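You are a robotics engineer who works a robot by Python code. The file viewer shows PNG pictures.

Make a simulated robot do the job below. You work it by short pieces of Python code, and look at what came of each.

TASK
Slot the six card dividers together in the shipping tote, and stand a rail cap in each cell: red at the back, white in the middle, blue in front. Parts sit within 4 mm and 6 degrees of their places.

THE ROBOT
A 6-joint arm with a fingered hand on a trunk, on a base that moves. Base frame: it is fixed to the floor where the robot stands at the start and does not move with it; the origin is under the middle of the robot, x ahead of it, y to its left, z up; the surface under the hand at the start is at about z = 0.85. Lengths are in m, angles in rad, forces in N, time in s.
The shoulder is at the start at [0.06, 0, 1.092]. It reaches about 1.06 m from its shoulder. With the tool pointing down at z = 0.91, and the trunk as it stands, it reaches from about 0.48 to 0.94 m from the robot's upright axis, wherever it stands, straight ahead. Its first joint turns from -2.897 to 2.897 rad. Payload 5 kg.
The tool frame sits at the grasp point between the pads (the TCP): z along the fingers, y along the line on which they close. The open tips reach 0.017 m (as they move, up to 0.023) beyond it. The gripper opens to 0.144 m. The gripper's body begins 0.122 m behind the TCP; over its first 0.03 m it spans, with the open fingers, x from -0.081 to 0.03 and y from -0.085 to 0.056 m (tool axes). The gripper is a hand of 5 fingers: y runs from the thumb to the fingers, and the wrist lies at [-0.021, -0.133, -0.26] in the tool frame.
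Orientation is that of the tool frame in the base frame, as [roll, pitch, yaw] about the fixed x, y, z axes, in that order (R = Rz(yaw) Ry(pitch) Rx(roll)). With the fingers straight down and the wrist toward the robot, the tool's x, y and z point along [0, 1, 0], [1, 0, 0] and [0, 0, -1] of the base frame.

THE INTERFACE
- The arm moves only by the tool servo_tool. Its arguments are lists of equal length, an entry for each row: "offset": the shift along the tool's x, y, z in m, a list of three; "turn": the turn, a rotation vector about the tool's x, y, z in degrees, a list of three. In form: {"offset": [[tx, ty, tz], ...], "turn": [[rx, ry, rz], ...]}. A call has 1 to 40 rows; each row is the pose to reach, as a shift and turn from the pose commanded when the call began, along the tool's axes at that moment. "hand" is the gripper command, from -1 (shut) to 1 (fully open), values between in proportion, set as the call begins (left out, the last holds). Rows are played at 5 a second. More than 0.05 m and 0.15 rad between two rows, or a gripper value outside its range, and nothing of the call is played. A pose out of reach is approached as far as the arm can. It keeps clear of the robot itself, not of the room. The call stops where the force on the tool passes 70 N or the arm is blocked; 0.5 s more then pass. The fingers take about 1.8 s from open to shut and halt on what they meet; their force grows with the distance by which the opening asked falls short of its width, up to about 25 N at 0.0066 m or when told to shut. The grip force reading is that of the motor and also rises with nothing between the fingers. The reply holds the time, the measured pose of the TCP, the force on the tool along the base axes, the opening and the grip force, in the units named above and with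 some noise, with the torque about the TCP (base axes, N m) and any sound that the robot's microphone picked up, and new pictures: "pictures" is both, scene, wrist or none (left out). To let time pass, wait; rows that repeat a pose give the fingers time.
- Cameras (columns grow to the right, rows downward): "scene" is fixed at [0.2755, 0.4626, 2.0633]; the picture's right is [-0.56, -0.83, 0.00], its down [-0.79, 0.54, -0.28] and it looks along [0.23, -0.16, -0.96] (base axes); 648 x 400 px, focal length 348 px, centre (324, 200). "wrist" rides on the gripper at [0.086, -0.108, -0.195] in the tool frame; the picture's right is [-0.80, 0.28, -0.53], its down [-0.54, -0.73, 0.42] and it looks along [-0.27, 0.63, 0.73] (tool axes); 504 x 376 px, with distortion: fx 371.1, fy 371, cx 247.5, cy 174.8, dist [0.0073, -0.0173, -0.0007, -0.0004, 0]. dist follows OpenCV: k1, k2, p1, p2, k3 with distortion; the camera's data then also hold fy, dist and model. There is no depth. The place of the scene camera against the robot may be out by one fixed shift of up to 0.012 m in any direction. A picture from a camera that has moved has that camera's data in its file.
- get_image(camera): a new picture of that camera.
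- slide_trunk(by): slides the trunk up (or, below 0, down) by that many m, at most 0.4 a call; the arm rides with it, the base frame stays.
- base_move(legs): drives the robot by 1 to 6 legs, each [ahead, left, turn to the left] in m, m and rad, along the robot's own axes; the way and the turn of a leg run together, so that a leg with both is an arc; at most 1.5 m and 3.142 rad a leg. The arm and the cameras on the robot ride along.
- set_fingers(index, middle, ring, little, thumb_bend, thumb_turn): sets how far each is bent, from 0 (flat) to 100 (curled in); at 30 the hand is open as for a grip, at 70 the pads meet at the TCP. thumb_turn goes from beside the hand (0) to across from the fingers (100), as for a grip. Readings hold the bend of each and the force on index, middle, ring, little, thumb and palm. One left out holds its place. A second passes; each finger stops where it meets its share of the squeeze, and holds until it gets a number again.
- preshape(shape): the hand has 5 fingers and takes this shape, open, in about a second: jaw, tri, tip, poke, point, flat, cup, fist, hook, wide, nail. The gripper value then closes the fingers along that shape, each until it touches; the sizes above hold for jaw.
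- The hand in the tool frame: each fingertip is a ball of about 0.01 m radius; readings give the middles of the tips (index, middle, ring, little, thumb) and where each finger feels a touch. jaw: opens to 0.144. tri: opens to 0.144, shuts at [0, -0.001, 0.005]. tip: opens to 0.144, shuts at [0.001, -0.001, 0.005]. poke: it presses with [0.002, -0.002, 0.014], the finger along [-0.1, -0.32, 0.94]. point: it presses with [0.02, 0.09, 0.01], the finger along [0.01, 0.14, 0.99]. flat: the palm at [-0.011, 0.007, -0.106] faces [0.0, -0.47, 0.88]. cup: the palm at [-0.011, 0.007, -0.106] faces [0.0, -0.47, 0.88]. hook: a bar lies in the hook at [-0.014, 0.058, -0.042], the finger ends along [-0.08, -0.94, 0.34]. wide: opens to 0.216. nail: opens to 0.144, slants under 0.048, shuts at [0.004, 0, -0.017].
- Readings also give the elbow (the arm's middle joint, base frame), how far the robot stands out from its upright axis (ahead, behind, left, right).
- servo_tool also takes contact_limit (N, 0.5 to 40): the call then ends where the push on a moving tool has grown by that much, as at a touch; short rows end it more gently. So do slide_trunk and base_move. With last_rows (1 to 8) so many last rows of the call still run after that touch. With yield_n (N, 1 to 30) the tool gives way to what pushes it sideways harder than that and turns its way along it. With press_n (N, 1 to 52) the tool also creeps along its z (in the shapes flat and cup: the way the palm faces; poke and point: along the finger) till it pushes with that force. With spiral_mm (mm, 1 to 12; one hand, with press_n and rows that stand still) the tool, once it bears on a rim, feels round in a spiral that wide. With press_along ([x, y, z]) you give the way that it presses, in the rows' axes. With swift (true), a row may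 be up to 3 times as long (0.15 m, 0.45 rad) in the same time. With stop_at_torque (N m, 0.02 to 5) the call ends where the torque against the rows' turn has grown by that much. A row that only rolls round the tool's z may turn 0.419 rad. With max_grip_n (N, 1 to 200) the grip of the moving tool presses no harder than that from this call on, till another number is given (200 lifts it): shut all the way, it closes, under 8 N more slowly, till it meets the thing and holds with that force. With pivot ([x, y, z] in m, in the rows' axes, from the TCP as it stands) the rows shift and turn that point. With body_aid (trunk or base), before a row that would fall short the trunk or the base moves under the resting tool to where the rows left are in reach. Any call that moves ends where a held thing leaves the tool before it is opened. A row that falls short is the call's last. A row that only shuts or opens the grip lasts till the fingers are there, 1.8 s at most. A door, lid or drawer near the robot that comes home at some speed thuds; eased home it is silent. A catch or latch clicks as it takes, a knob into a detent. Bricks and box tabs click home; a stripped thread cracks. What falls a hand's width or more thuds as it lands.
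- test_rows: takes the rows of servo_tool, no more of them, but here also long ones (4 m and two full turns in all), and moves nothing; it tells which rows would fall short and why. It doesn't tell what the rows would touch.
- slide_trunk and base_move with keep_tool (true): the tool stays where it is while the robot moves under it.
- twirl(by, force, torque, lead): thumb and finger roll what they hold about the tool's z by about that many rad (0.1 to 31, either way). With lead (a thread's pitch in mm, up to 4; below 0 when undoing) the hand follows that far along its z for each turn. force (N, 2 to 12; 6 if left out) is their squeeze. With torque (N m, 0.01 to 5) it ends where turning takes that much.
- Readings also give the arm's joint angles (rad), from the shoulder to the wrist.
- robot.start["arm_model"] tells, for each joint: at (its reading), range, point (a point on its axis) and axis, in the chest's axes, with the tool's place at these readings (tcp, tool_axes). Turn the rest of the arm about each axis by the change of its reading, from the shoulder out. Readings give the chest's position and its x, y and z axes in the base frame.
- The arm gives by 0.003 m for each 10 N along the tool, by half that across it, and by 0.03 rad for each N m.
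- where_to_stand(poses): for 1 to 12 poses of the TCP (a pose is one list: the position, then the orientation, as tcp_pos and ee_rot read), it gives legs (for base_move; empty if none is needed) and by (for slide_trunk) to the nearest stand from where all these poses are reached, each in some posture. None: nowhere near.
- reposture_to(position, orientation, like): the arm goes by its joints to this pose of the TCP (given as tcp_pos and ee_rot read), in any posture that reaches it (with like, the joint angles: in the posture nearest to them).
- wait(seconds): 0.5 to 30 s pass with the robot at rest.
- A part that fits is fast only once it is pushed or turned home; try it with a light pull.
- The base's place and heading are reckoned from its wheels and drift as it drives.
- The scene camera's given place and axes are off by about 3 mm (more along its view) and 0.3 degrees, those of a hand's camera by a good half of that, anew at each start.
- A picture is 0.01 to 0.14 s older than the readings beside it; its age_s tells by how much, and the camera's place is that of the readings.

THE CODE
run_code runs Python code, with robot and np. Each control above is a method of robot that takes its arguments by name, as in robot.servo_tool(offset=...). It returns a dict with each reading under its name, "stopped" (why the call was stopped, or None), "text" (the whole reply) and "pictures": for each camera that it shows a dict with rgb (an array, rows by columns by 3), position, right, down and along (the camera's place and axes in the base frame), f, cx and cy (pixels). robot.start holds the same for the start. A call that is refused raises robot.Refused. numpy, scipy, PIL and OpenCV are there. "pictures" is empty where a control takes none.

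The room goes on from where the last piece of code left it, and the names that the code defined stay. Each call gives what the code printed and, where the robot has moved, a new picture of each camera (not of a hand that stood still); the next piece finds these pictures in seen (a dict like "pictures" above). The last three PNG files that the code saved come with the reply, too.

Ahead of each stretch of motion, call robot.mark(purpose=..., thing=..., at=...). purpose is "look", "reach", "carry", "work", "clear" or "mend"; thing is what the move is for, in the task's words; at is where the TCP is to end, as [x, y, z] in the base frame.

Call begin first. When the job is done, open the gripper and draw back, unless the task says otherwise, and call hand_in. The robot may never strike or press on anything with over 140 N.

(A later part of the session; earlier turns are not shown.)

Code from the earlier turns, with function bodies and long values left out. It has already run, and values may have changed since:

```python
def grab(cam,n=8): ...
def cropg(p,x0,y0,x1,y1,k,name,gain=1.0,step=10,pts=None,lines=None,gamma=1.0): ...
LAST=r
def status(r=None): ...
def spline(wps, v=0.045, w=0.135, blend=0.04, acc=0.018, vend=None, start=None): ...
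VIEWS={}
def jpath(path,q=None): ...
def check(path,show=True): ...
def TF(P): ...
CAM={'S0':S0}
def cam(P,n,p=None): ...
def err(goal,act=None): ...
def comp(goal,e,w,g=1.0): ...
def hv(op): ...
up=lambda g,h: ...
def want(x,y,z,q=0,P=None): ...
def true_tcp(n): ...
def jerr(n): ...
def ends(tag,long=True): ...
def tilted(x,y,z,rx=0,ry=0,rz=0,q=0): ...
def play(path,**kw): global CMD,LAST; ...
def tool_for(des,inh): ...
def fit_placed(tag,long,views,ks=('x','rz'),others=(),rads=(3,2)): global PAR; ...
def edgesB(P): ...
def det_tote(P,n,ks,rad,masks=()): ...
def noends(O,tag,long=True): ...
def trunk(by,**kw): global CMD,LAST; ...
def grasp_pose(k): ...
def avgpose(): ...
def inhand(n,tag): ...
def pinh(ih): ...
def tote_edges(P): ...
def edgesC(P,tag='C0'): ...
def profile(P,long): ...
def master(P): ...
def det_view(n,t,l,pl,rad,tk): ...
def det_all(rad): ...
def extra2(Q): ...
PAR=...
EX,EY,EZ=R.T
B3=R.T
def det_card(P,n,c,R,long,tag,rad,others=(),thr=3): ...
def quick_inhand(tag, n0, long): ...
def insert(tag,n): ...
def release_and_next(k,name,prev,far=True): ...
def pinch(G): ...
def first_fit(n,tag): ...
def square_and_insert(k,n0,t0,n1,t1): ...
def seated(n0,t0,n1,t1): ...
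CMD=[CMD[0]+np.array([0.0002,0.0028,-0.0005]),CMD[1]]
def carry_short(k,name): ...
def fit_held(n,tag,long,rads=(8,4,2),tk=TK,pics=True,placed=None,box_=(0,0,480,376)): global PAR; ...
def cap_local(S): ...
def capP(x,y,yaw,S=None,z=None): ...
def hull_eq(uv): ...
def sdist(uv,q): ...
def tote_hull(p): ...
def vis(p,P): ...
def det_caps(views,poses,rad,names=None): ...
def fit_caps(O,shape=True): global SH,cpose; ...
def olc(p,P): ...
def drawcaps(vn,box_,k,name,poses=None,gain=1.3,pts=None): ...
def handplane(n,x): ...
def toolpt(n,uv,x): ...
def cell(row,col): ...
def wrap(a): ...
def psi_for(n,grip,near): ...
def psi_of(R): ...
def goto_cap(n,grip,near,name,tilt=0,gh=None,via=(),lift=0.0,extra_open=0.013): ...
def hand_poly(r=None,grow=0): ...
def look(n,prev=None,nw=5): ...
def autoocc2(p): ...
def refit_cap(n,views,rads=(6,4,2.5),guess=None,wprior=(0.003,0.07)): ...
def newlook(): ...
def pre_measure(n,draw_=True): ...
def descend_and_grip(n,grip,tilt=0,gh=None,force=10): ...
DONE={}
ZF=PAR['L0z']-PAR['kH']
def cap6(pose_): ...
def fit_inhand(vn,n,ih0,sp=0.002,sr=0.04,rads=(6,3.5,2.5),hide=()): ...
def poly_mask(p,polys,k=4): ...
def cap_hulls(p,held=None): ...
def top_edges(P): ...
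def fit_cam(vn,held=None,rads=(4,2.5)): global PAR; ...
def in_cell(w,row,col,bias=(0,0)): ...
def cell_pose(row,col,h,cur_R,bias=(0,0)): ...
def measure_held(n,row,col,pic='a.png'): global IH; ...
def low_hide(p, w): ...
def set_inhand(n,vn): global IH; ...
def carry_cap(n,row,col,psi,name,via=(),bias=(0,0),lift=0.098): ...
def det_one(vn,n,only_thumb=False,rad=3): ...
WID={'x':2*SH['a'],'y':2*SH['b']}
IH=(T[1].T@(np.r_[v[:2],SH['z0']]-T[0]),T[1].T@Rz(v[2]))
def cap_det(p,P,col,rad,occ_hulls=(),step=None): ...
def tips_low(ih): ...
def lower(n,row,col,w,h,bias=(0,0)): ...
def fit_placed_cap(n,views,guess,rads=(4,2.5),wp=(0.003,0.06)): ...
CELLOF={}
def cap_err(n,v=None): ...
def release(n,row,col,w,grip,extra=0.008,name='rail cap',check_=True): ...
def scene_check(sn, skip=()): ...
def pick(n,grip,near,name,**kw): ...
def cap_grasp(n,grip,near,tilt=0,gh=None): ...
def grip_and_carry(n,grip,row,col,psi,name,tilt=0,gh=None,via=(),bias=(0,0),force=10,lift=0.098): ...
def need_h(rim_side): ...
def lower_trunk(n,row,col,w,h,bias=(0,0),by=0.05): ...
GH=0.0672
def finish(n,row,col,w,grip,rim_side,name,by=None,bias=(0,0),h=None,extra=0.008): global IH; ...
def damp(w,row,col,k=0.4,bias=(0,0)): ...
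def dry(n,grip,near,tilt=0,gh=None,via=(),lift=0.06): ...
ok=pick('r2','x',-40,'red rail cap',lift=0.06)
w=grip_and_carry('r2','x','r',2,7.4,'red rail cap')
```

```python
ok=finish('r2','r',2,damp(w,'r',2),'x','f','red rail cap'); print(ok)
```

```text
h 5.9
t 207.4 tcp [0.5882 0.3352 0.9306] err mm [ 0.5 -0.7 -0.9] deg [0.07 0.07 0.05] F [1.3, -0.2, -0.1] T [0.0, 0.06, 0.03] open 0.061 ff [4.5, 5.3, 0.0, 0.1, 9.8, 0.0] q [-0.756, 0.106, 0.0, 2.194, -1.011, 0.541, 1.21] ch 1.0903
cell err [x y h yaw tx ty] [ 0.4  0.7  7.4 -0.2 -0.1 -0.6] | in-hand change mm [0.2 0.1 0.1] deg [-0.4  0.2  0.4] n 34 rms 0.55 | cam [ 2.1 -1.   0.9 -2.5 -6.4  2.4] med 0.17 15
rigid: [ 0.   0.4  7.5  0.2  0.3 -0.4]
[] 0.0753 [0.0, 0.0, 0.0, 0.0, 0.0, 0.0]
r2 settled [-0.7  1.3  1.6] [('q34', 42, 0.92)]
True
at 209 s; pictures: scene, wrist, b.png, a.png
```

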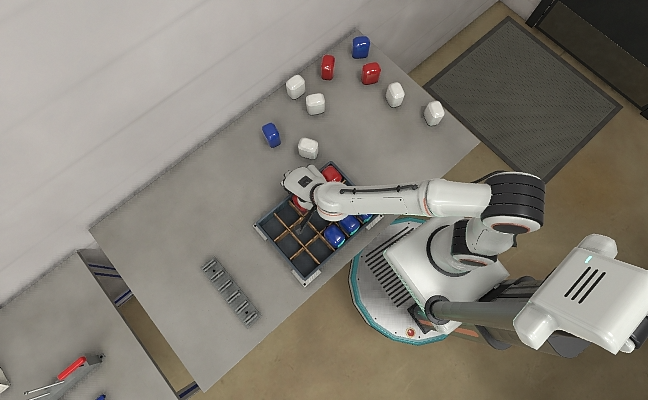

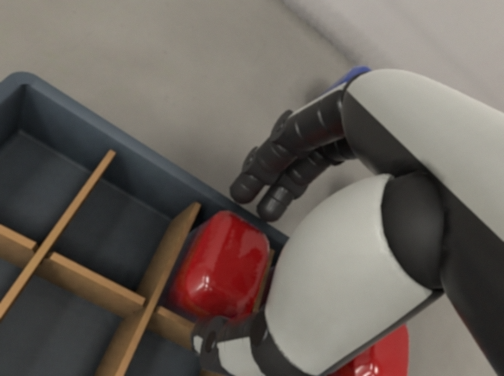

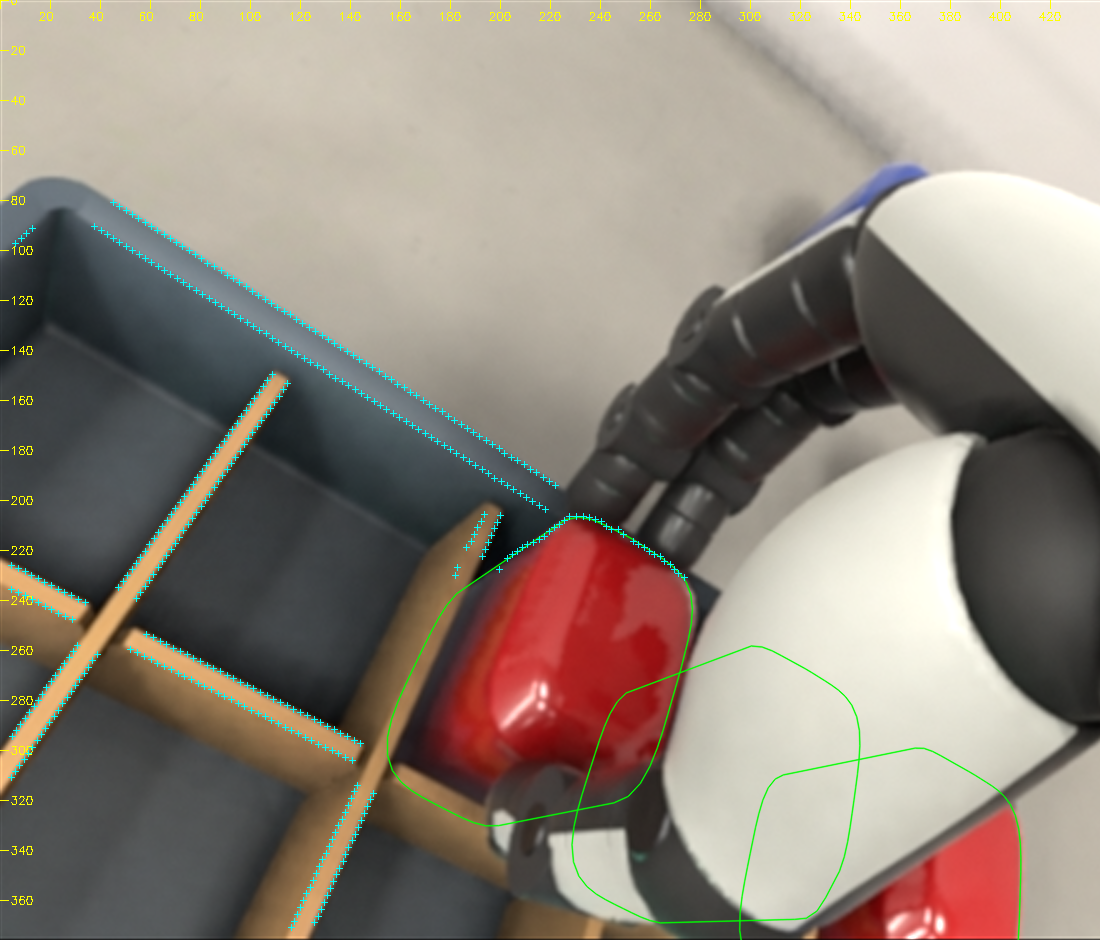

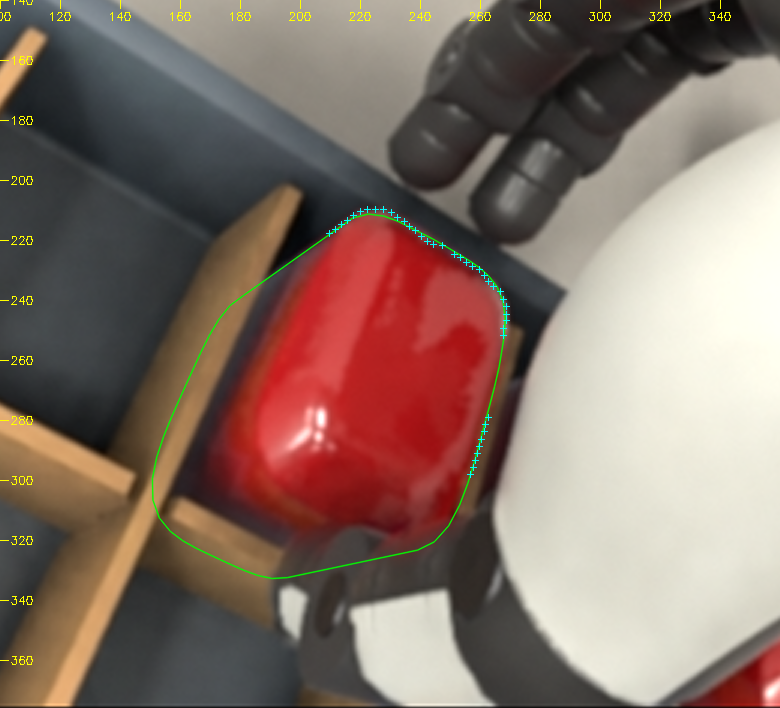

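```python
HP=np.array([[0.086,-0.108,-0.195,0.03],[-0.021,-0.133,-0.26,0.06],[0.013,0.05,0.005,0.01],[-0.012,0.05,0.005,0.01],[0,-0.05,0.004,0.01],
 [0.02,0.072,-0.05,0.013],[-0.01,0.072,-0.05,0.013],[0.02,0.045,-0.12,0.015],[-0.07,0.045,-0.12,0.012],[-0.07,0.04,-0.07,0.012],[-0.045,0.045,-0.06,0.012],[0.02,-0.07,-0.12,0.015],[-0.07,-0.07,-0.15,0.012]])
def wallgap(pa,wall=1.056):
    g=np.array([[wall-(p+R@h[:3])@EX-h[3] for h in HP] for p,R in pa]); return (g.min(1)*1e3).round(0),g.argmin(1)
pa=dry('w3','x',-85,tilt=20,gh=GH-0.004)
G=cap_grasp('w3','x',-85,20,GH-0.004); print(G[0],G[1].round(2)); print(wallgap(pa+[G]))
print([( (G[0]+G[1]@h[:3]).round(3).tolist()) for h in HP])
```

```text
rows 17 ok | min [-0.76  0.04  0.71 -1.18  0.58  1.03] max [-0.29  1.05  2.18 -0.9   1.52  1.68  0.  ] step [0.05 0.11 0.19 0.07 0.11 0.12]
[[-0.76  0.08  2.18 -0.97  0.58  1.15  0.  ]
 [-0.76  0.04  2.15 -0.9   0.64  1.03  0.  ]
 [-0.71  0.04  2.11 -0.92  0.69  1.07  0.  ]
 [-0.67  0.09  2.07 -0.98  0.71  1.19  0.  ]
 [-0.62  0.13  2.02 -1.03  0.74  1.29  0.  ]
 [-0.58  0.19  1.97 -1.07  0.77  1.39  0.  ]
 [-0.54  0.25  1.9  -1.11  0.82  1.47  0.  ]
 [-0.5   0.31  1.82 -1.13  0.87  1.54  0.  ]
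 [-0.46  0.39  1.73 -1.14  0.93  1.59  0.  ]
 [-0.43  0.46  1.62 -1.15  1.    1.64  0.  ]
 [-0.4   0.55  1.5  -1.15  1.07  1.67  0.  ]
 [-0.37  0.64  1.36 -1.15  1.16  1.68  0.  ]
 [-0.34  0.75  1.18 -1.15  1.27  1.68  0.  ]
 [-0.31  0.86  0.99 -1.16  1.38  1.66  0.  ]
 [-0.29  0.97  0.8  -1.17  1.49  1.63  0.  ]
 [-0.29  1.04  0.71 -1.18  1.52  1.62  0.  ]
 [-0.29  1.05  0.73 -1.18  1.51  1.64  0.  ]
 [-0.29  1.08  0.76 -1.17  1.45  1.71  0.  ]]
[0.9910152  0.10263001 0.91664873] [[ 0.94  0.09  0.34]
 [ 0.08 -1.    0.03]
 [ 0.34  0.   -0.94]]
(array([344., 344., 319., 290., 263., 237., 212., 188., 166., 144., 123., 103.,  81.,  48.,  23.,  11.,  11.,  11.]), array([5, 5, 5, 5, 5, 5, 5, 5, 5, 5, 5, 5, 2, 0, 0, 0, 0, 0]))
[[0.996, 0.211, 1.129], [0.871, 0.226, 1.154], [1.009, 0.054, 0.916], [0.986, 0.052, 0.908], [0.988, 0.153, 0.913], [0.999, 0.031, 0.97], [0.971, 0.029, 0.96], [0.973, 0.056, 1.036], [0.888, 0.049, 1.005], [0.905, 0.055, 0.958], [0.932, 0.052, 0.958], [0.963, 0.17, 1.036], [0.868, 0.162, 1.034]]
at 209 s; pictures: scene, wrist
```

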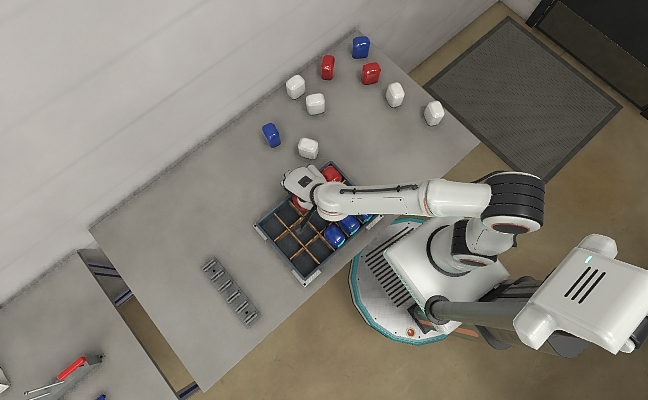

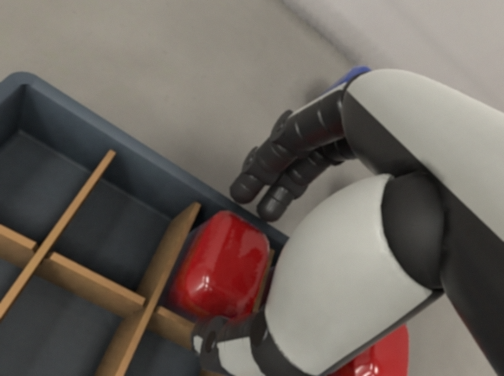

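```python
ok=pick('w3','x',-85,'white rail cap',lift=0.06,tilt=20,gh=GH-0.004); print(ok)
```

```text
rows 17 ok | min [-0.76  0.04  0.71 -1.18  0.58  1.03] max [-0.29  1.05  2.18 -0.9   1.52  1.68  0.  ] step [0.05 0.11 0.19 0.07 0.11 0.12]
t 213.2 tcp [0.9924 0.1007 0.9507] err mm [ 1.4 -1.9  0.1] deg [0.01 0.23 0.11] F [0.0, 0.5, 0.9] T [0.04, 0.01, 0.03] open 0.0803 ff [0.0, 0.1, 0.1, 0.0, 0.0, 0.0] q [-0.286, 1.044, 0.0, 0.733, -1.176, 1.504, 1.641] ch 1.0921
w3 shift mm [-1.5 -2. ] deg 0.3 [('q35', 50, 0.33)]
doubt: [] | placed by scene:  b3[0.4 0.2 0.7] b1[ 0.1 -1.2  2. ] b4[ 0.2 -1.5  1.9] r3[ 0.8 -0.8  0.1] r1[0.2 0.9 2.1] r2[-1.3  1.7  1.6]
True
at 213 s; pictures: scene, wrist, a.png
```

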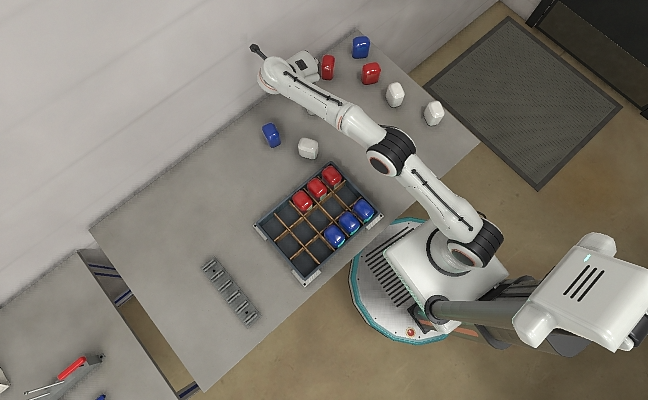

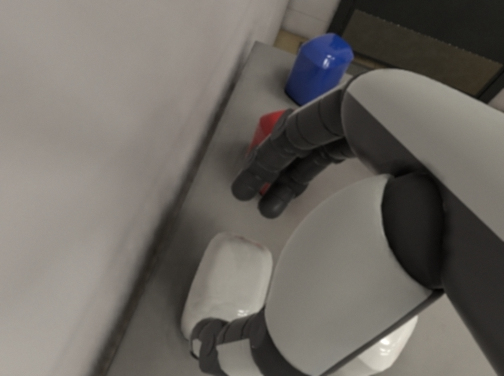

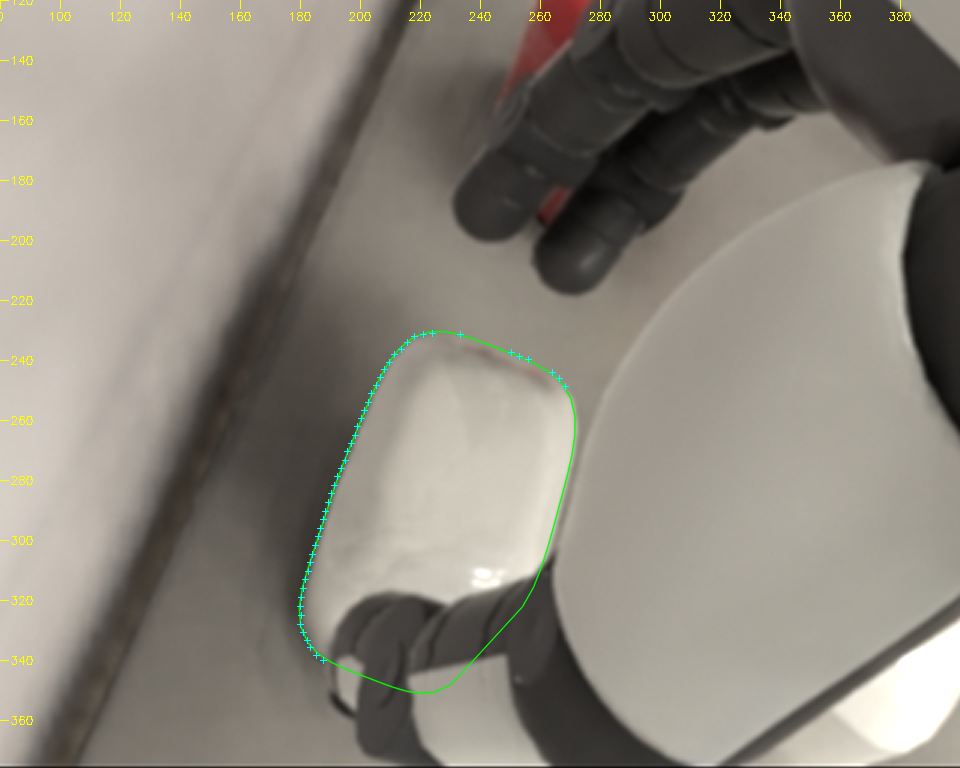

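```python
def descend_and_grip(n,grip,tilt=0,gh=None,force=10):
    G=cap_grasp(n,grip,psi_of(CMD[1]),tilt,gh)
    e,w=err(CMD,avgpose()); g=comp(G,e,w*np.array([0,0,1]))
    mid=(np.r_[g[0][:2],CMD[0][2]-0.008],g[1])
    kw=dict(contact_limit=CL[0]) if CL[0] else {}
    r=play([mid]+spline([g],start=mid,acc=0.012),**kw)
    if r['stopped']: status(); raise RuntimeError('stopped on descent')
    e,w=err(G,avgpose()); print('grasp err',(B3@e*1e3).round(1))
    play([CMD,CMD],hand=-1,max_grip_n=force); status(); print(LAST['fingertips'],LAST['gripper_force'],[l for l in LAST['text'].split('\n') if l.startswith('touch')])
    return G
CL=[5]
print(psi_of(CMD[1]))
w=grip_and_carry('w3','x','w',4,7.4,'white rail cap',tilt=20,gh=GH-0.004,bias=(0,0.0012))
CL[0]=None
```

```text
-85.05660094223698
grasp err [0.7 0.6 0.5]
t 217.1 tcp [0.9911 0.1007 0.9175] err mm [ 2.7 -0.9  0.2] deg [-0.06  0.34 -0.16] F [-0.5, 0.6, -0.6] T [0.0, 0.01, 0.04] open 0.0614 ff [4.4, 5.1, 0.0, 0.0, 9.3, 0.0] q [-0.284, 1.058, 0.0, 0.791, -1.168, 1.438, 1.717] ch 1.0921
[[0.0121, 0.0392, 0.0053], [-0.0121, 0.0402, 0.0053], [-0.0344, -0.0092, -0.0895], [-0.0507, -0.0102, -0.098], [0.0003, -0.044, 0.0043]] 9.7 ['touch: [[0.0108, 0.0322, 0.0051], [-0.0114, 0.032, 0.006], -, -, [-0.0001, -0.0352, 0.0037]]']
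on grip, cap moved [0.8 0.4 0.5] [('q36', 61, 0.49)]
foot in tool [-20.   -1.2  60.2]
tip bottoms above foot [53.3 45.1 50.2]
rows 20 ok | min [-0.99 -0.08  0.7  -1.19  0.43  1.51] max [-0.28  1.04  2.27 -0.92  1.58  1.77  0.  ] step [0.06 0.18 0.27 0.07 0.15 0.1 ]
t 222.4 tcp [0.4903 0.4542 0.9809] err mm [ 0.4 -2.4 -2.3] deg [0.07 0.03 0.05] F [-0.6, 0.6, 0.1] T [-0.05, -0.01, 0.03] open 0.061 ff [5.0, 4.9, 0.0, 0.0, 9.6, 0.0] q [-0.991, -0.024, 0.0, 2.272, -1.04, 0.422, 1.682] ch 1.0903
cell err [x y h yaw tx ty] [ 0.7  1.6 64.   1.  -0.9 -1.1] | in-hand change mm [ 0.7 -1.5 -1.9] deg [-0.4  0.9 -1.2] n 78 rms 0.42 | cam [-0.1 -1.9  0.   2.1  0.3 -0.1] med 0.19 7
at 222 s; pictures: scene, wrist, a.png
```

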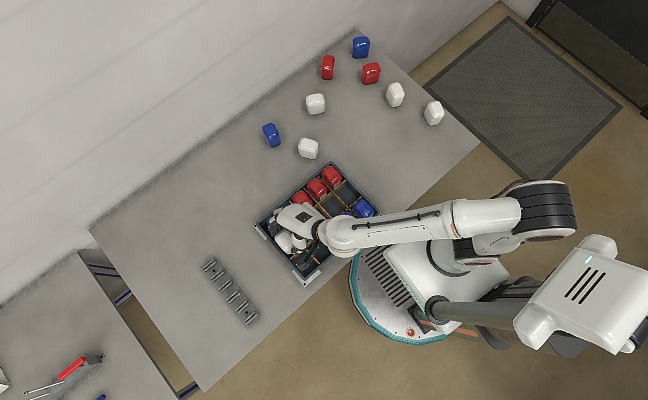

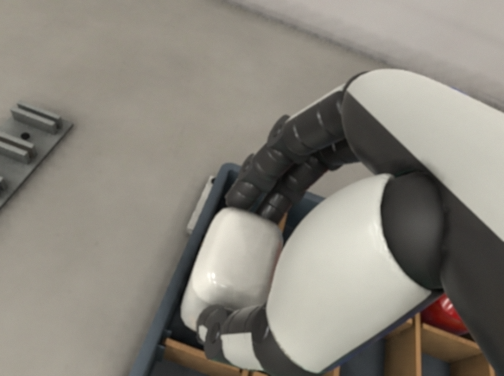

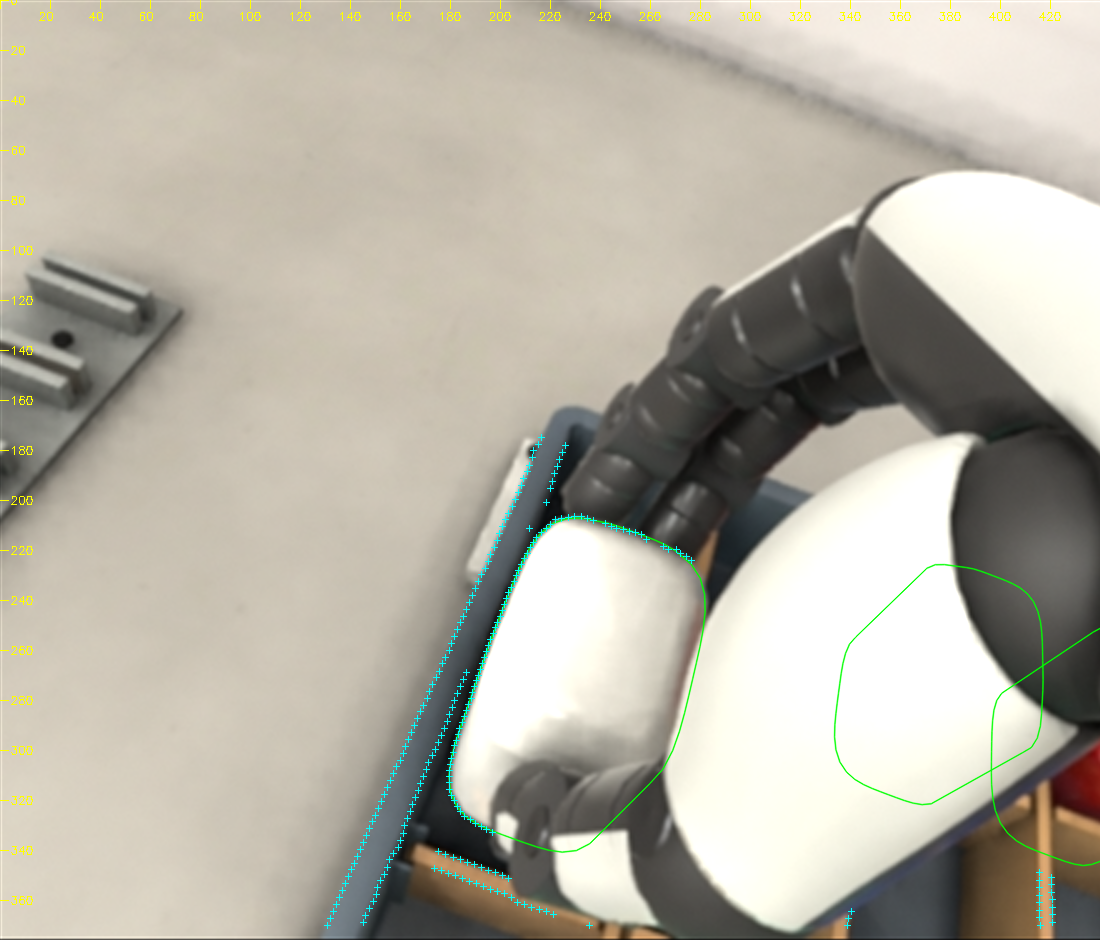

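```python
bias=(0,0.0012)
ok=finish('w3','w',4,damp(w,'w',4,bias=bias),'x',None,'white rail cap',bias=bias); print(ok)
```

```text
h 8.5
t 224.1 tcp [0.491  0.4564 0.9275] err mm [ 1.  -0.5 -0.2] deg [ 0.07 -0.07 -0.16] F [-0.6, -1.3, -1.4] T [0.01, 0.0, 0.01] open 0.0601 ff [4.6, 4.8, 0.0, 0.0, 9.5, 0.0] q [-1.002, 0.091, 0.0, 2.29, -1.302, 0.386, 2.004] ch 1.0903
cell err [x y h yaw tx ty] [-0.6  1.9 10.7 -1.3 -1.8 -0.1] | in-hand change mm [ 0.2 -0.4  0.4] deg [-1.9  0.   0.4] n 48 rms 0.47 | cam [-0.2  0.8 -2.6  3.9 -1.3  3.3] med 0.19 9
rigid: [-1.2  0.4 10.9 -0.3 -0.1 -0.1]
[] 0.0761 [0.0, 0.0, 0.0, 0.0, 0.0, 0.1]
w3 settled [ 2.6  4.  -1.7] [('q39', 55, 0.43)]
True
at 226 s; pictures: scene, wrist, b.png, a.png
```

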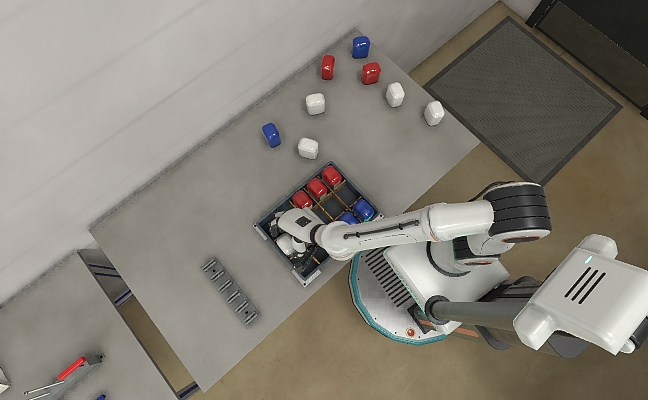

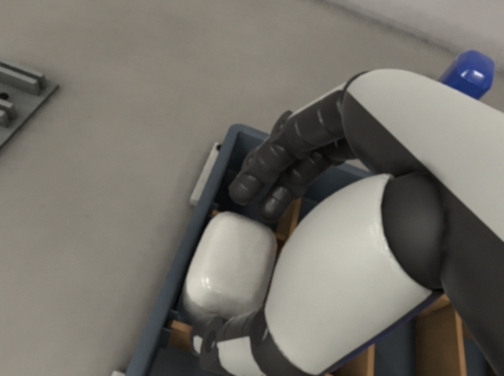

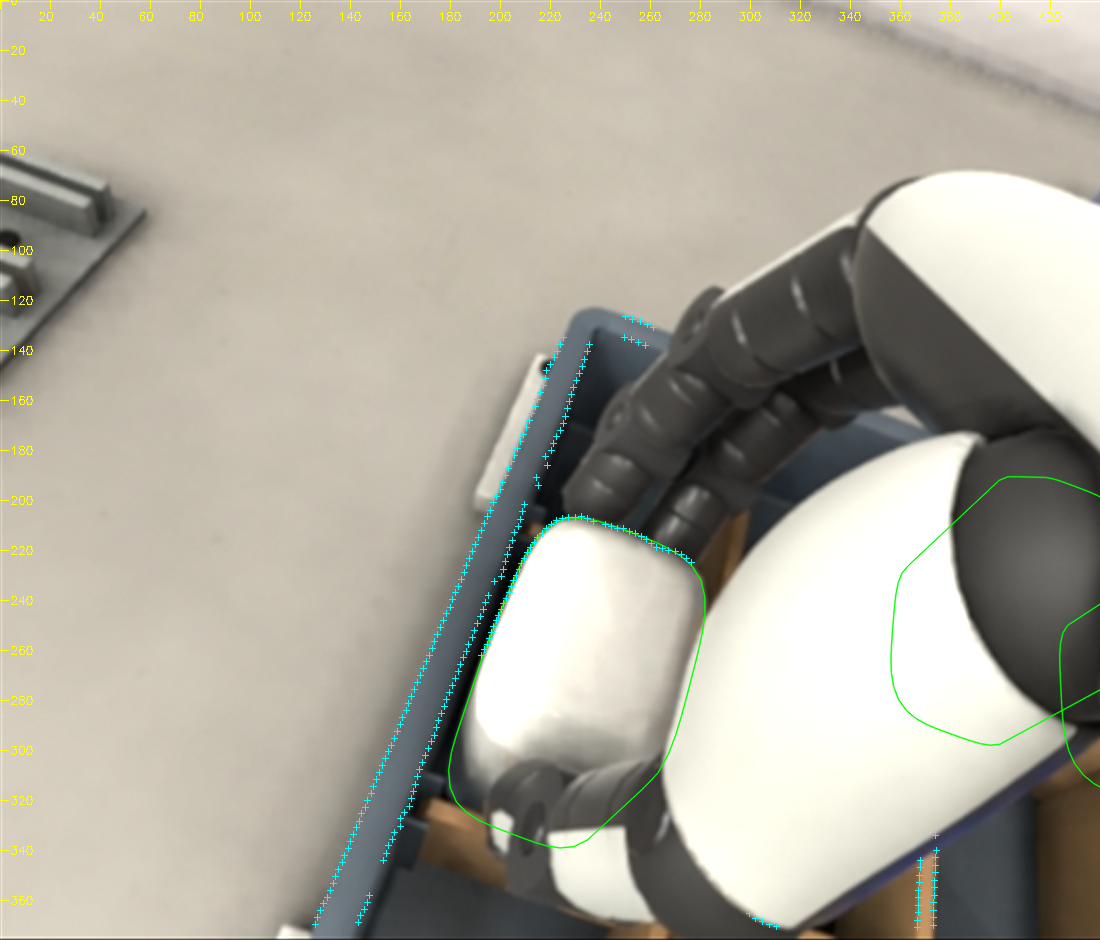

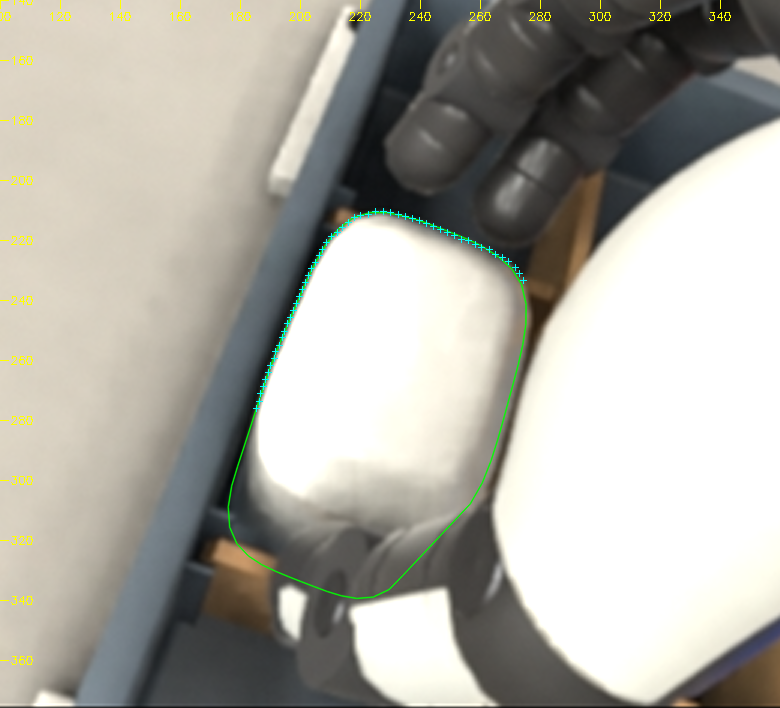

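```python
vn='q39'; p=cam(PAR,vn+'_s')
c,R=TF(PAR); x,y=cell('w',4); nom=np.array([*(c+R@[x,y,0])[:2],np.radians(7.36)])
big=grab('scene',16); VIEWS['big']=big; CAM['big']=big; autoocc2(big); p=cam(PAR,'big')
cropg(p,265,215,325,270,16,'a.png',gain=1.0,step=10,lines=[olc(p,capP(*nom,z=ZF))])
p=cam(PAR,vn); cropg(p,140,160,320,376,5,'b.png',gain=1.0,step=20,lines=[olc(p,capP(*nom,z=ZF))])
print(np.round([PAR['%s_%d'%(vn,i)]*1e3 for i in range(6)],1))
```

```text
[-0.6 -0.8 -1.  -0.3 -0.5 -0.3]
at 226 s; pictures: a.png, b.png
```

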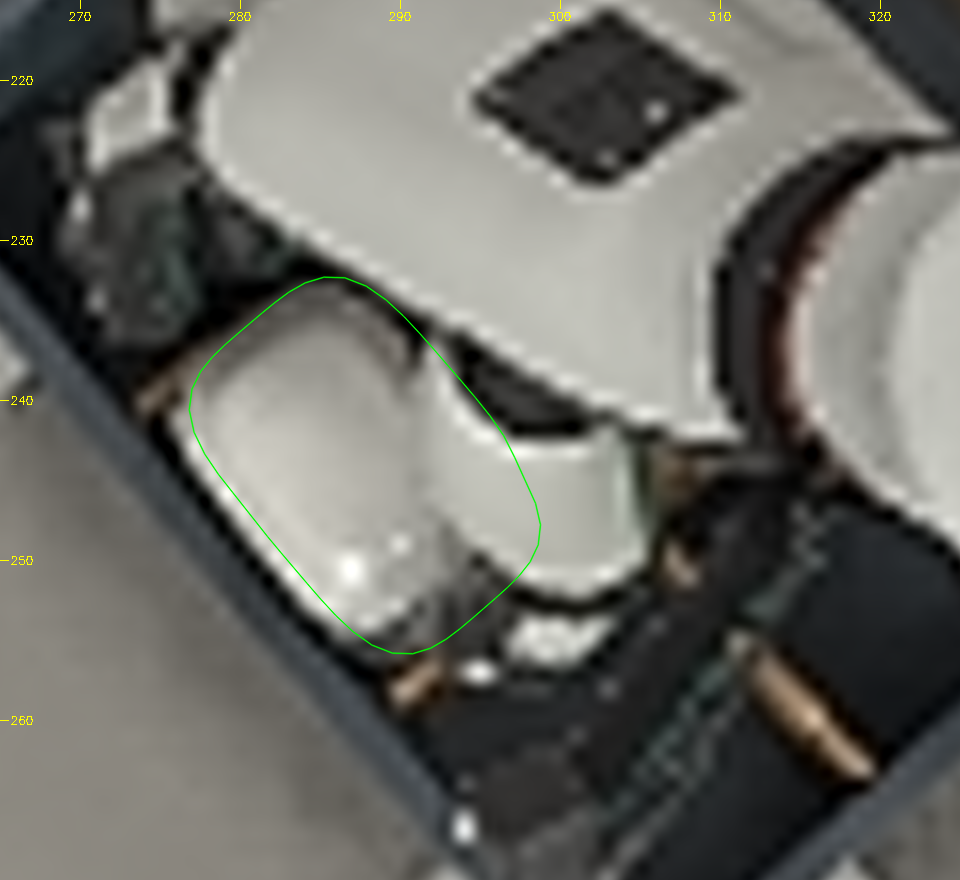

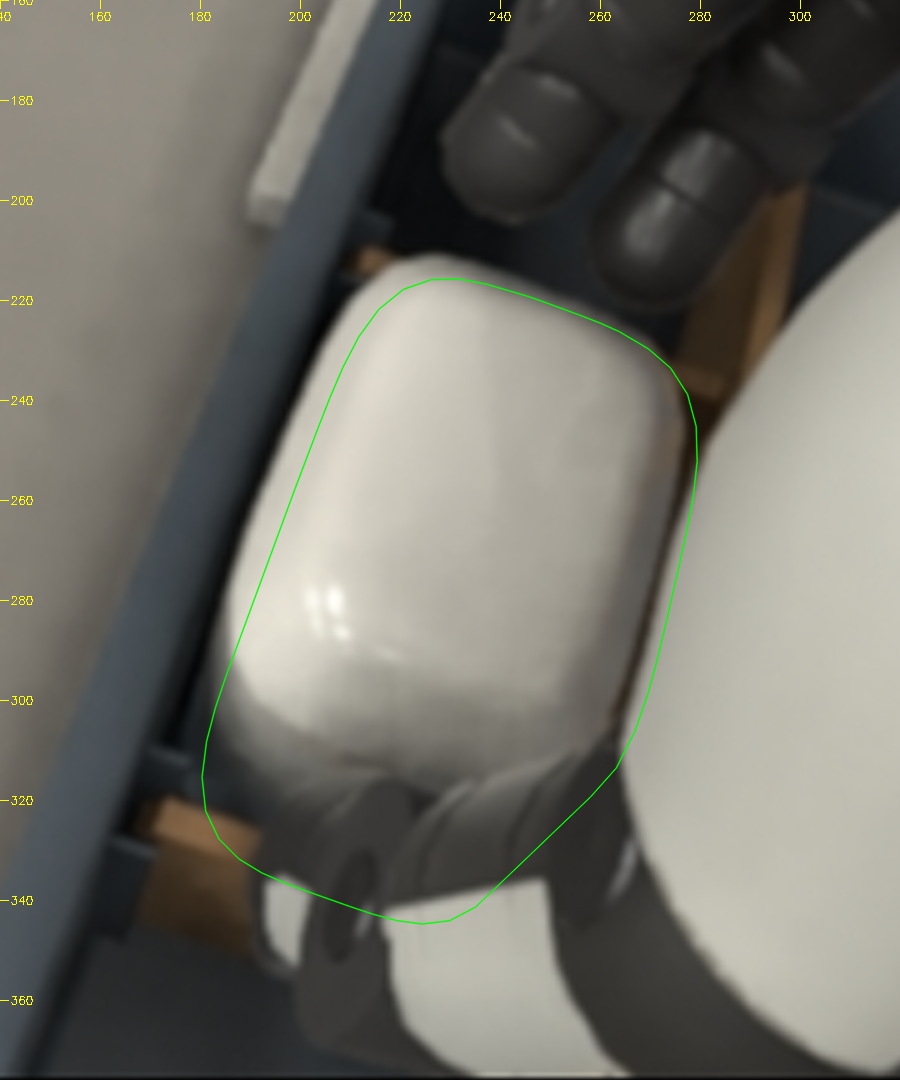

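```python
for vn in ['q37','q38','q39']:
    T=true_tcp(vn); t=np.array(VIEWS[vn]['r']['fingertips'])[[0,1,4]]; W_=T[0]+t@T[1].T; c,R=TF(PAR); x,y=cell('w',4)
    print(vn,T[0].round(4),np.array(VIEWS[vn]['r']['tcp_pos']).round(4),(((W_-c)@R-[x,y,ZF])*1e3).round(1).tolist())
print(c,PAR['L0z'],PAR['zr'],ZF,(IH[0]*1e3).round(1))
v,O,info=fit_placed_cap('w3',['q39','big'],DONE['w3'],(5,3),(0.004,0.05)); print(cap_err('w3',v),info)
v,O,info=fit_placed_cap('w3',['big'],v,(5,3),(0.004,0.05)); print(cap_err('w3',v),info)
```

```text
q37 [0.4916 0.4565 0.9822] [0.4903 0.4542 0.9809] [[43.3, 12.8, 124.3], [42.9, -10.0, 116.0], [-39.6, 0.0, 121.3]]
q38 [0.4901 0.4569 0.929 ] [0.491  0.4564 0.9275] [[42.2, 12.3, 70.3], [40.7, -12.2, 62.3], [-43.1, 3.7, 68.8]]
q39 [0.4914 0.4573 0.9288] [0.4911 0.4565 0.9279] [[50.5, 11.9, 69.3], [49.8, -12.6, 62.4], [-47.8, 3.6, 68.1]]
[0.50584267 0.32391871 0.        ] 0.906454828368086 0.91177543045958 0.8568213747861129 [-18.4  -1.8  58.6]
[ 2.6  4.  -1.8] [('q39', 54, 0.37), ('big', 11, 0.21)]
[ 3.3  6.2 -3.6] [('big', 12, 0.16)]
at 226 s; pictures: none, as the robot has not moved
```

```python
robot.mark(purpose='mend',thing='white rail cap',at=(CMD[0]-0.003*EY-[0,0,0.001]).tolist())
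g=up(CMD,-0.0015)
play([g,g,g],hand=-1,max_grip_n=4); status(); print(LAST['fingertips'],LAST['gripper_force'],[l for l in LAST['text'].split('\n') if l.startswith('touch')])
def see_placed(n,guess=None,pic='a.png',box_=(120,160,340,376)):
    vn=newlook(); fit_cam(vn); CAM[vn]['occ']=CAM[vn]['occ'][1:]
    v,O,info=fit_placed_cap(n,[vn],DONE[n] if guess is None else guess,(6,4,2.5),(0.004,0.05)); p=cam(PAR,vn)
    T=true_tcp(vn); c,R=TF(PAR); x,y=cell(*CELLOF[n]); t=np.array(LAST['fingertips'])[[0,1,4]]
    print(n,cap_err(n,v),info,'cam',np.round([PAR['%s_%d'%(vn,i)]*1e3 for i in range(6)],1),'tips',(((T[0]+t@T[1].T-c)@R-[x,y,ZF])*1e3).round(1).tolist())
    nom=np.array([*(c+R@[x,y,0])[:2],np.arctan2(R[1,0],R[0,0])])
    cropg(p,*box_,4,pic,gain=1.0,step=20,lines=[olc(p,capP(*nom,z=ZF))],pts=O[0][1] if O else None); return v
v=see_placed('w3')
```

```text
t 226.7 tcp [0.4917 0.4565 0.926 ] err mm [ 1.7 -0.4 -0.2] deg [ 0.06 -0.01 -0.26] F [0.4, 0.8, 0.1] T [-0.03, -0.02, 0.03] open 0.0633 ff [1.4, 1.8, 0.1, 0.0, 3.1, 0.0] q [-1.0, 0.094, 0.0, 2.292, -1.318, 0.382, 2.021] ch 1.0903
[[0.0117, 0.0404, 0.0056], [-0.0131, 0.041, 0.0047], [-0.0359, -0.0095, -0.0807], [-0.0513, -0.011, -0.0909], [0.0006, -0.044, 0.0036]] 4.4 ['touch: [[0.0099, 0.032, 0.0085], [-0.0122, 0.0341, 0.0078], -, -, [-0.0016, -0.035, 0.0056]]']
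w3 [ 2.8  3.4 -1.6] [('q40', 53, 0.62)] cam [-0.2  0.2 -1.3  2.4 -0.8  1.5] tips [[43.0, 11.3, 68.0], [42.6, -12.5, 60.9], [-41.8, 3.1, 67.5]]
at 227 s; pictures: scene, wrist, a.png
```

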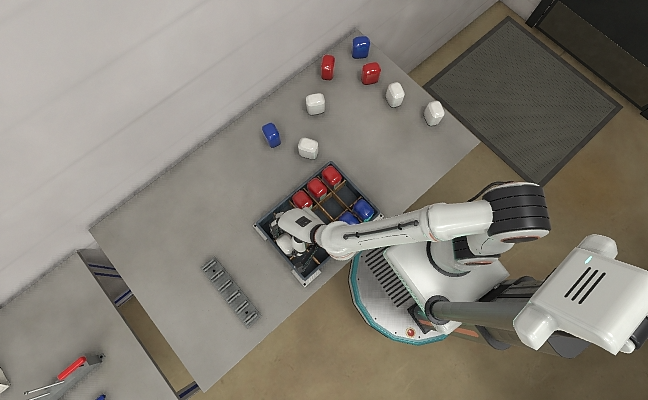

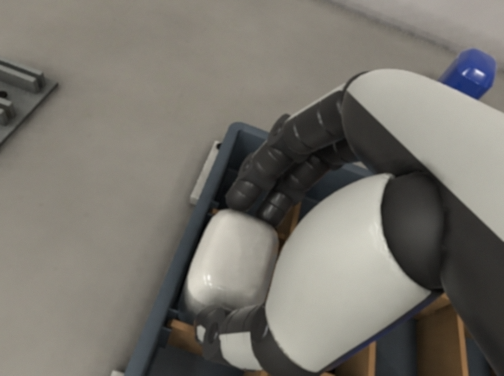

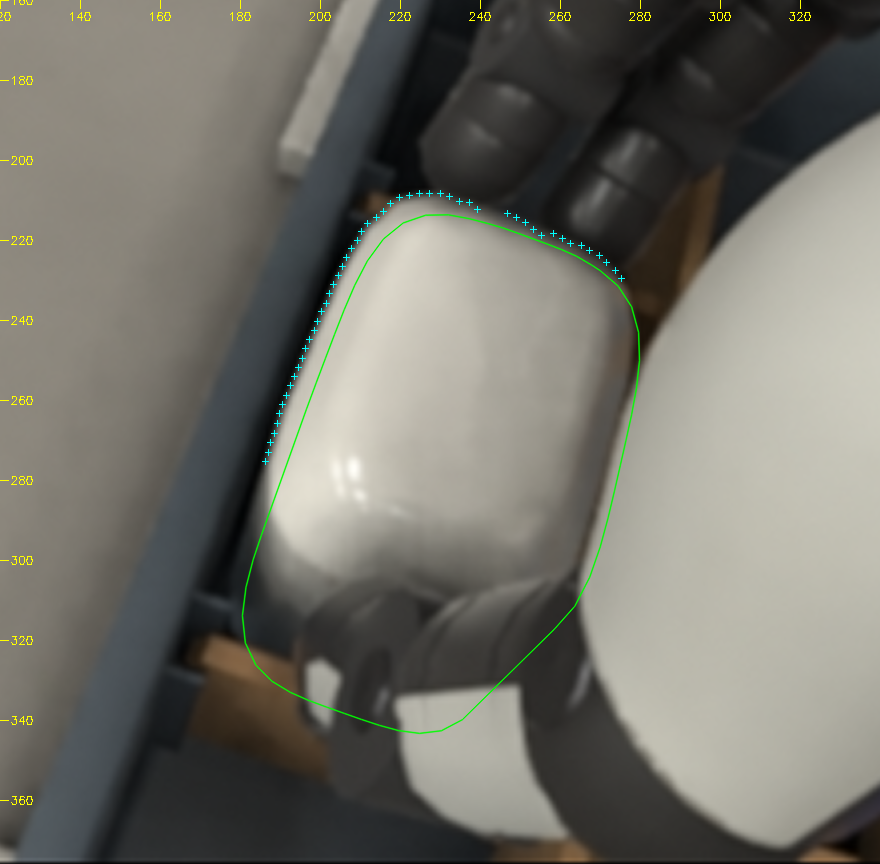

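```python
g=(CMD[0]-0.0013*EX-0.0013*EY+[0,0,0.0003],CMD[1])
play([g,g]); status()
v=see_placed('w3',v)
```

```text
t 227.4 tcp [0.4905 0.4545 0.9251] err mm [ 1.6 -0.9 -1.4] deg [ 0.14 -0.22 -0.16] F [1.5, 1.4, 1.9] T [0.01, -0.1, 0.05] open 0.0622 ff [1.9, 3.0, 0.1, 0.0, 3.2, 0.0] q [-1.002, 0.091, 0.0, 2.299, -1.333, 0.382, 2.035] ch 1.0903
w3 [ 2.6  2.5 -1. ] [('q41', 52, 0.68)] cam [-0.3 -1.3 -1.1  0.9 -0.8  0.3] tips [[42.7, 11.8, 67.4], [43.5, -12.0, 60.0], [-42.0, 2.1, 67.1]]
at 227 s; pictures: scene, wrist, a.png
```

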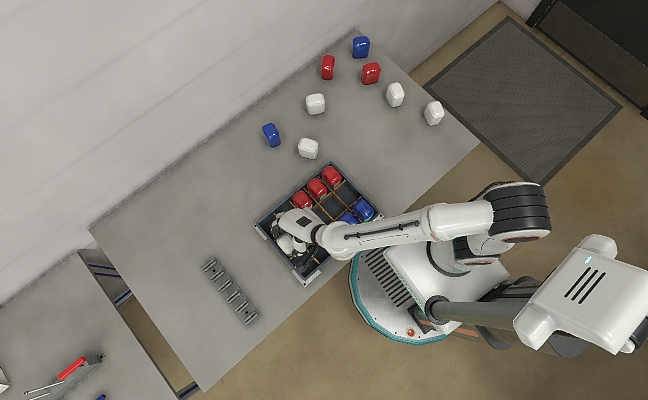

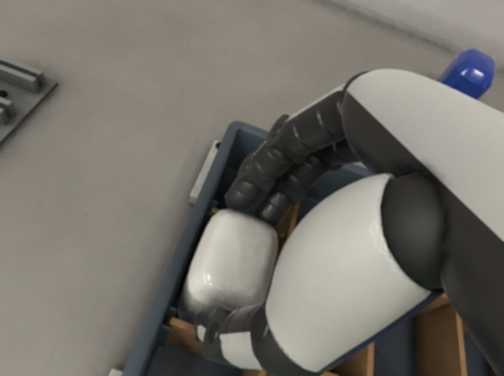

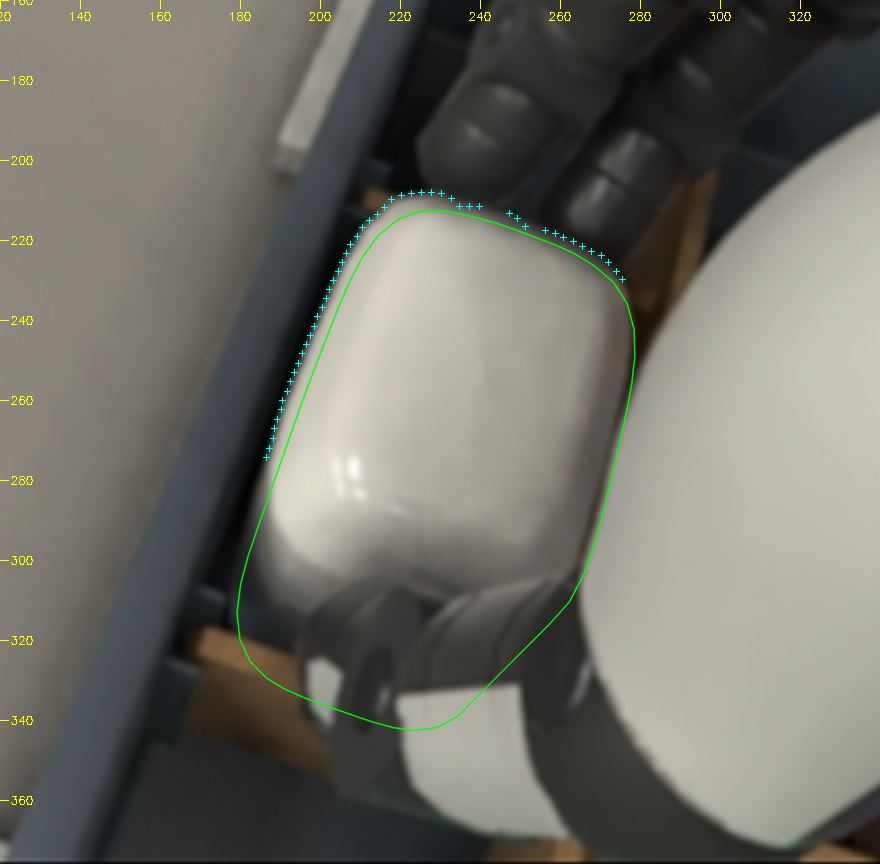

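```python
g=up(CMD,0.0025)
play([g,g]); status()
vn=newlook(); fit_cam(vn); T=true_tcp(vn); c,R=TF(PAR); x,y=cell('w',4); t=np.array(LAST['fingertips'])[[0,1,4]]
print((((T[0]+t@T[1].T-c)@R-[x,y,ZF])*1e3).round(1).tolist())
p=cam(PAR,vn); nom=np.array([*(c+R@[x,y,0])[:2],np.arctan2(R[1,0],R[0,0])])
cropg(p,120,160,340,376,4,'a.png',gain=1.0,step=20,lines=[olc(p,capP(*nom,z=ZF+0.001))])
print([ (k,(true_tcp(k)[0]*1e3).round(1)) for k in ['q39','q40','q41',vn]])
```

```text
t 228.0 tcp [0.4909 0.4552 0.9269] err mm [ 2.  -0.2 -2.1] deg [ 0.13 -0.11 -0.24] F [-0.1, 0.8, -0.2] T [-0.03, -0.02, 0.01] open 0.0611 ff [1.3, 1.9, 0.0, 0.1, 3.4, 0.1] q [-1.002, 0.086, 0.0, 2.299, -1.312, 0.384, 2.014] ch 1.0902
[[41.7, 11.0, 69.2], [41.4, -13.2, 61.9], [-41.0, 1.8, 68.3]]
[('q39', array([491.4, 457.3, 928.8])), ('q40', array([490.9, 456.8, 926.9])), ('q41', array([490.8, 455.8, 926.6])), ('q42', array([489.9, 454.9, 928.5]))]
at 228 s; pictures: scene, wrist, a.png
```

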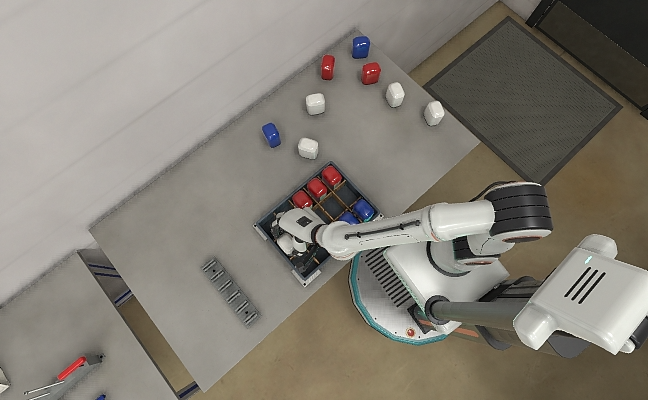

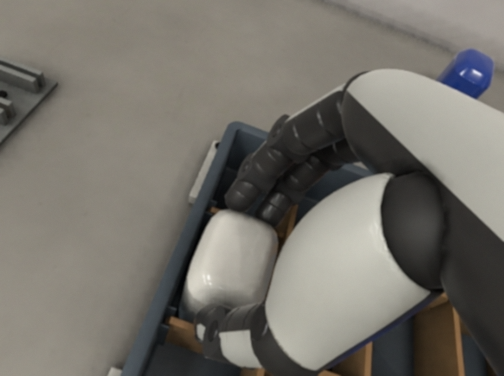

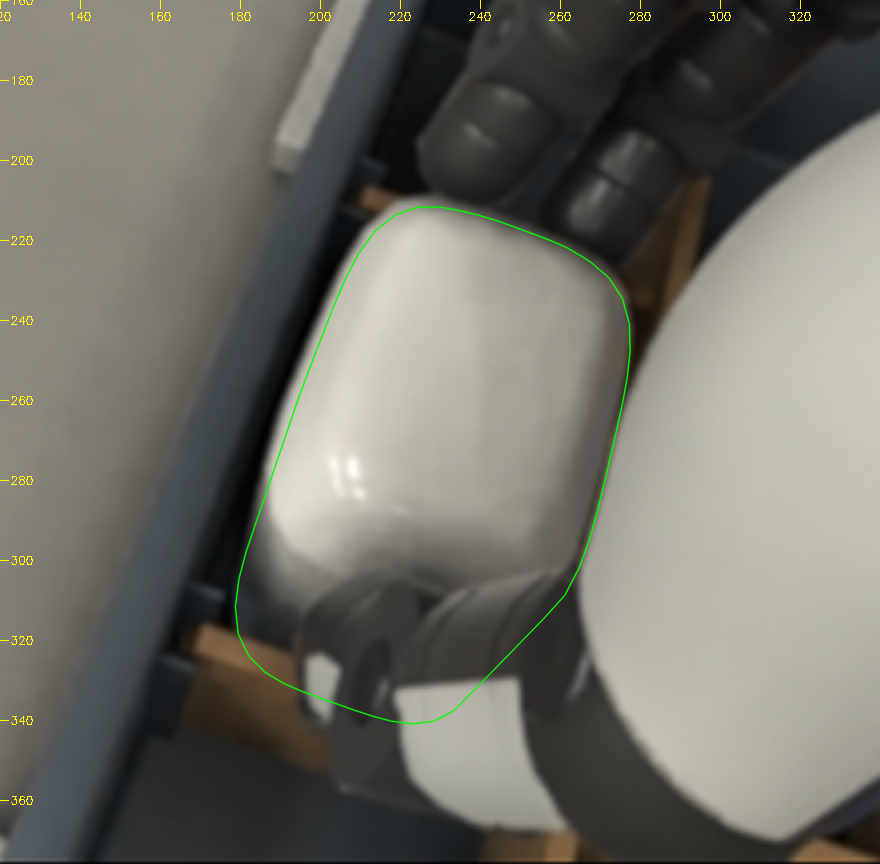

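```python
robot.mark(purpose='clear',thing='white rail cap',at=up(CMD,0.05)[0].tolist())
play([CMD],hand=hv(WID['x']+0.008)); status()
v=see_placed('w3',v)
```

```text
t 229.5 tcp [0.4909 0.4555 0.9271] err mm [ 2.   0.1 -1.9] deg [ 0.12 -0.06 -0.22] F [0.1, -0.2, 0.3] T [-0.01, 0.01, 0.01] open 0.0758 ff [0.1, 0.1, 0.2, 0.0, 0.0, 0.0] q [-1.002, 0.086, 0.0, 2.297, -1.309, 0.384, 2.011] ch 1.0903
w3 [ 2.4  1.7 -1.8] [('q43', 53, 0.39)] cam [-0.4 -0.6 -1.2 -0.8  0.1  0.1] tips [[49.8, 10.9, 68.9], [49.6, -12.8, 61.6], [-48.4, 2.1, 68.7]]
at 229 s; pictures: scene, wrist, a.png
```

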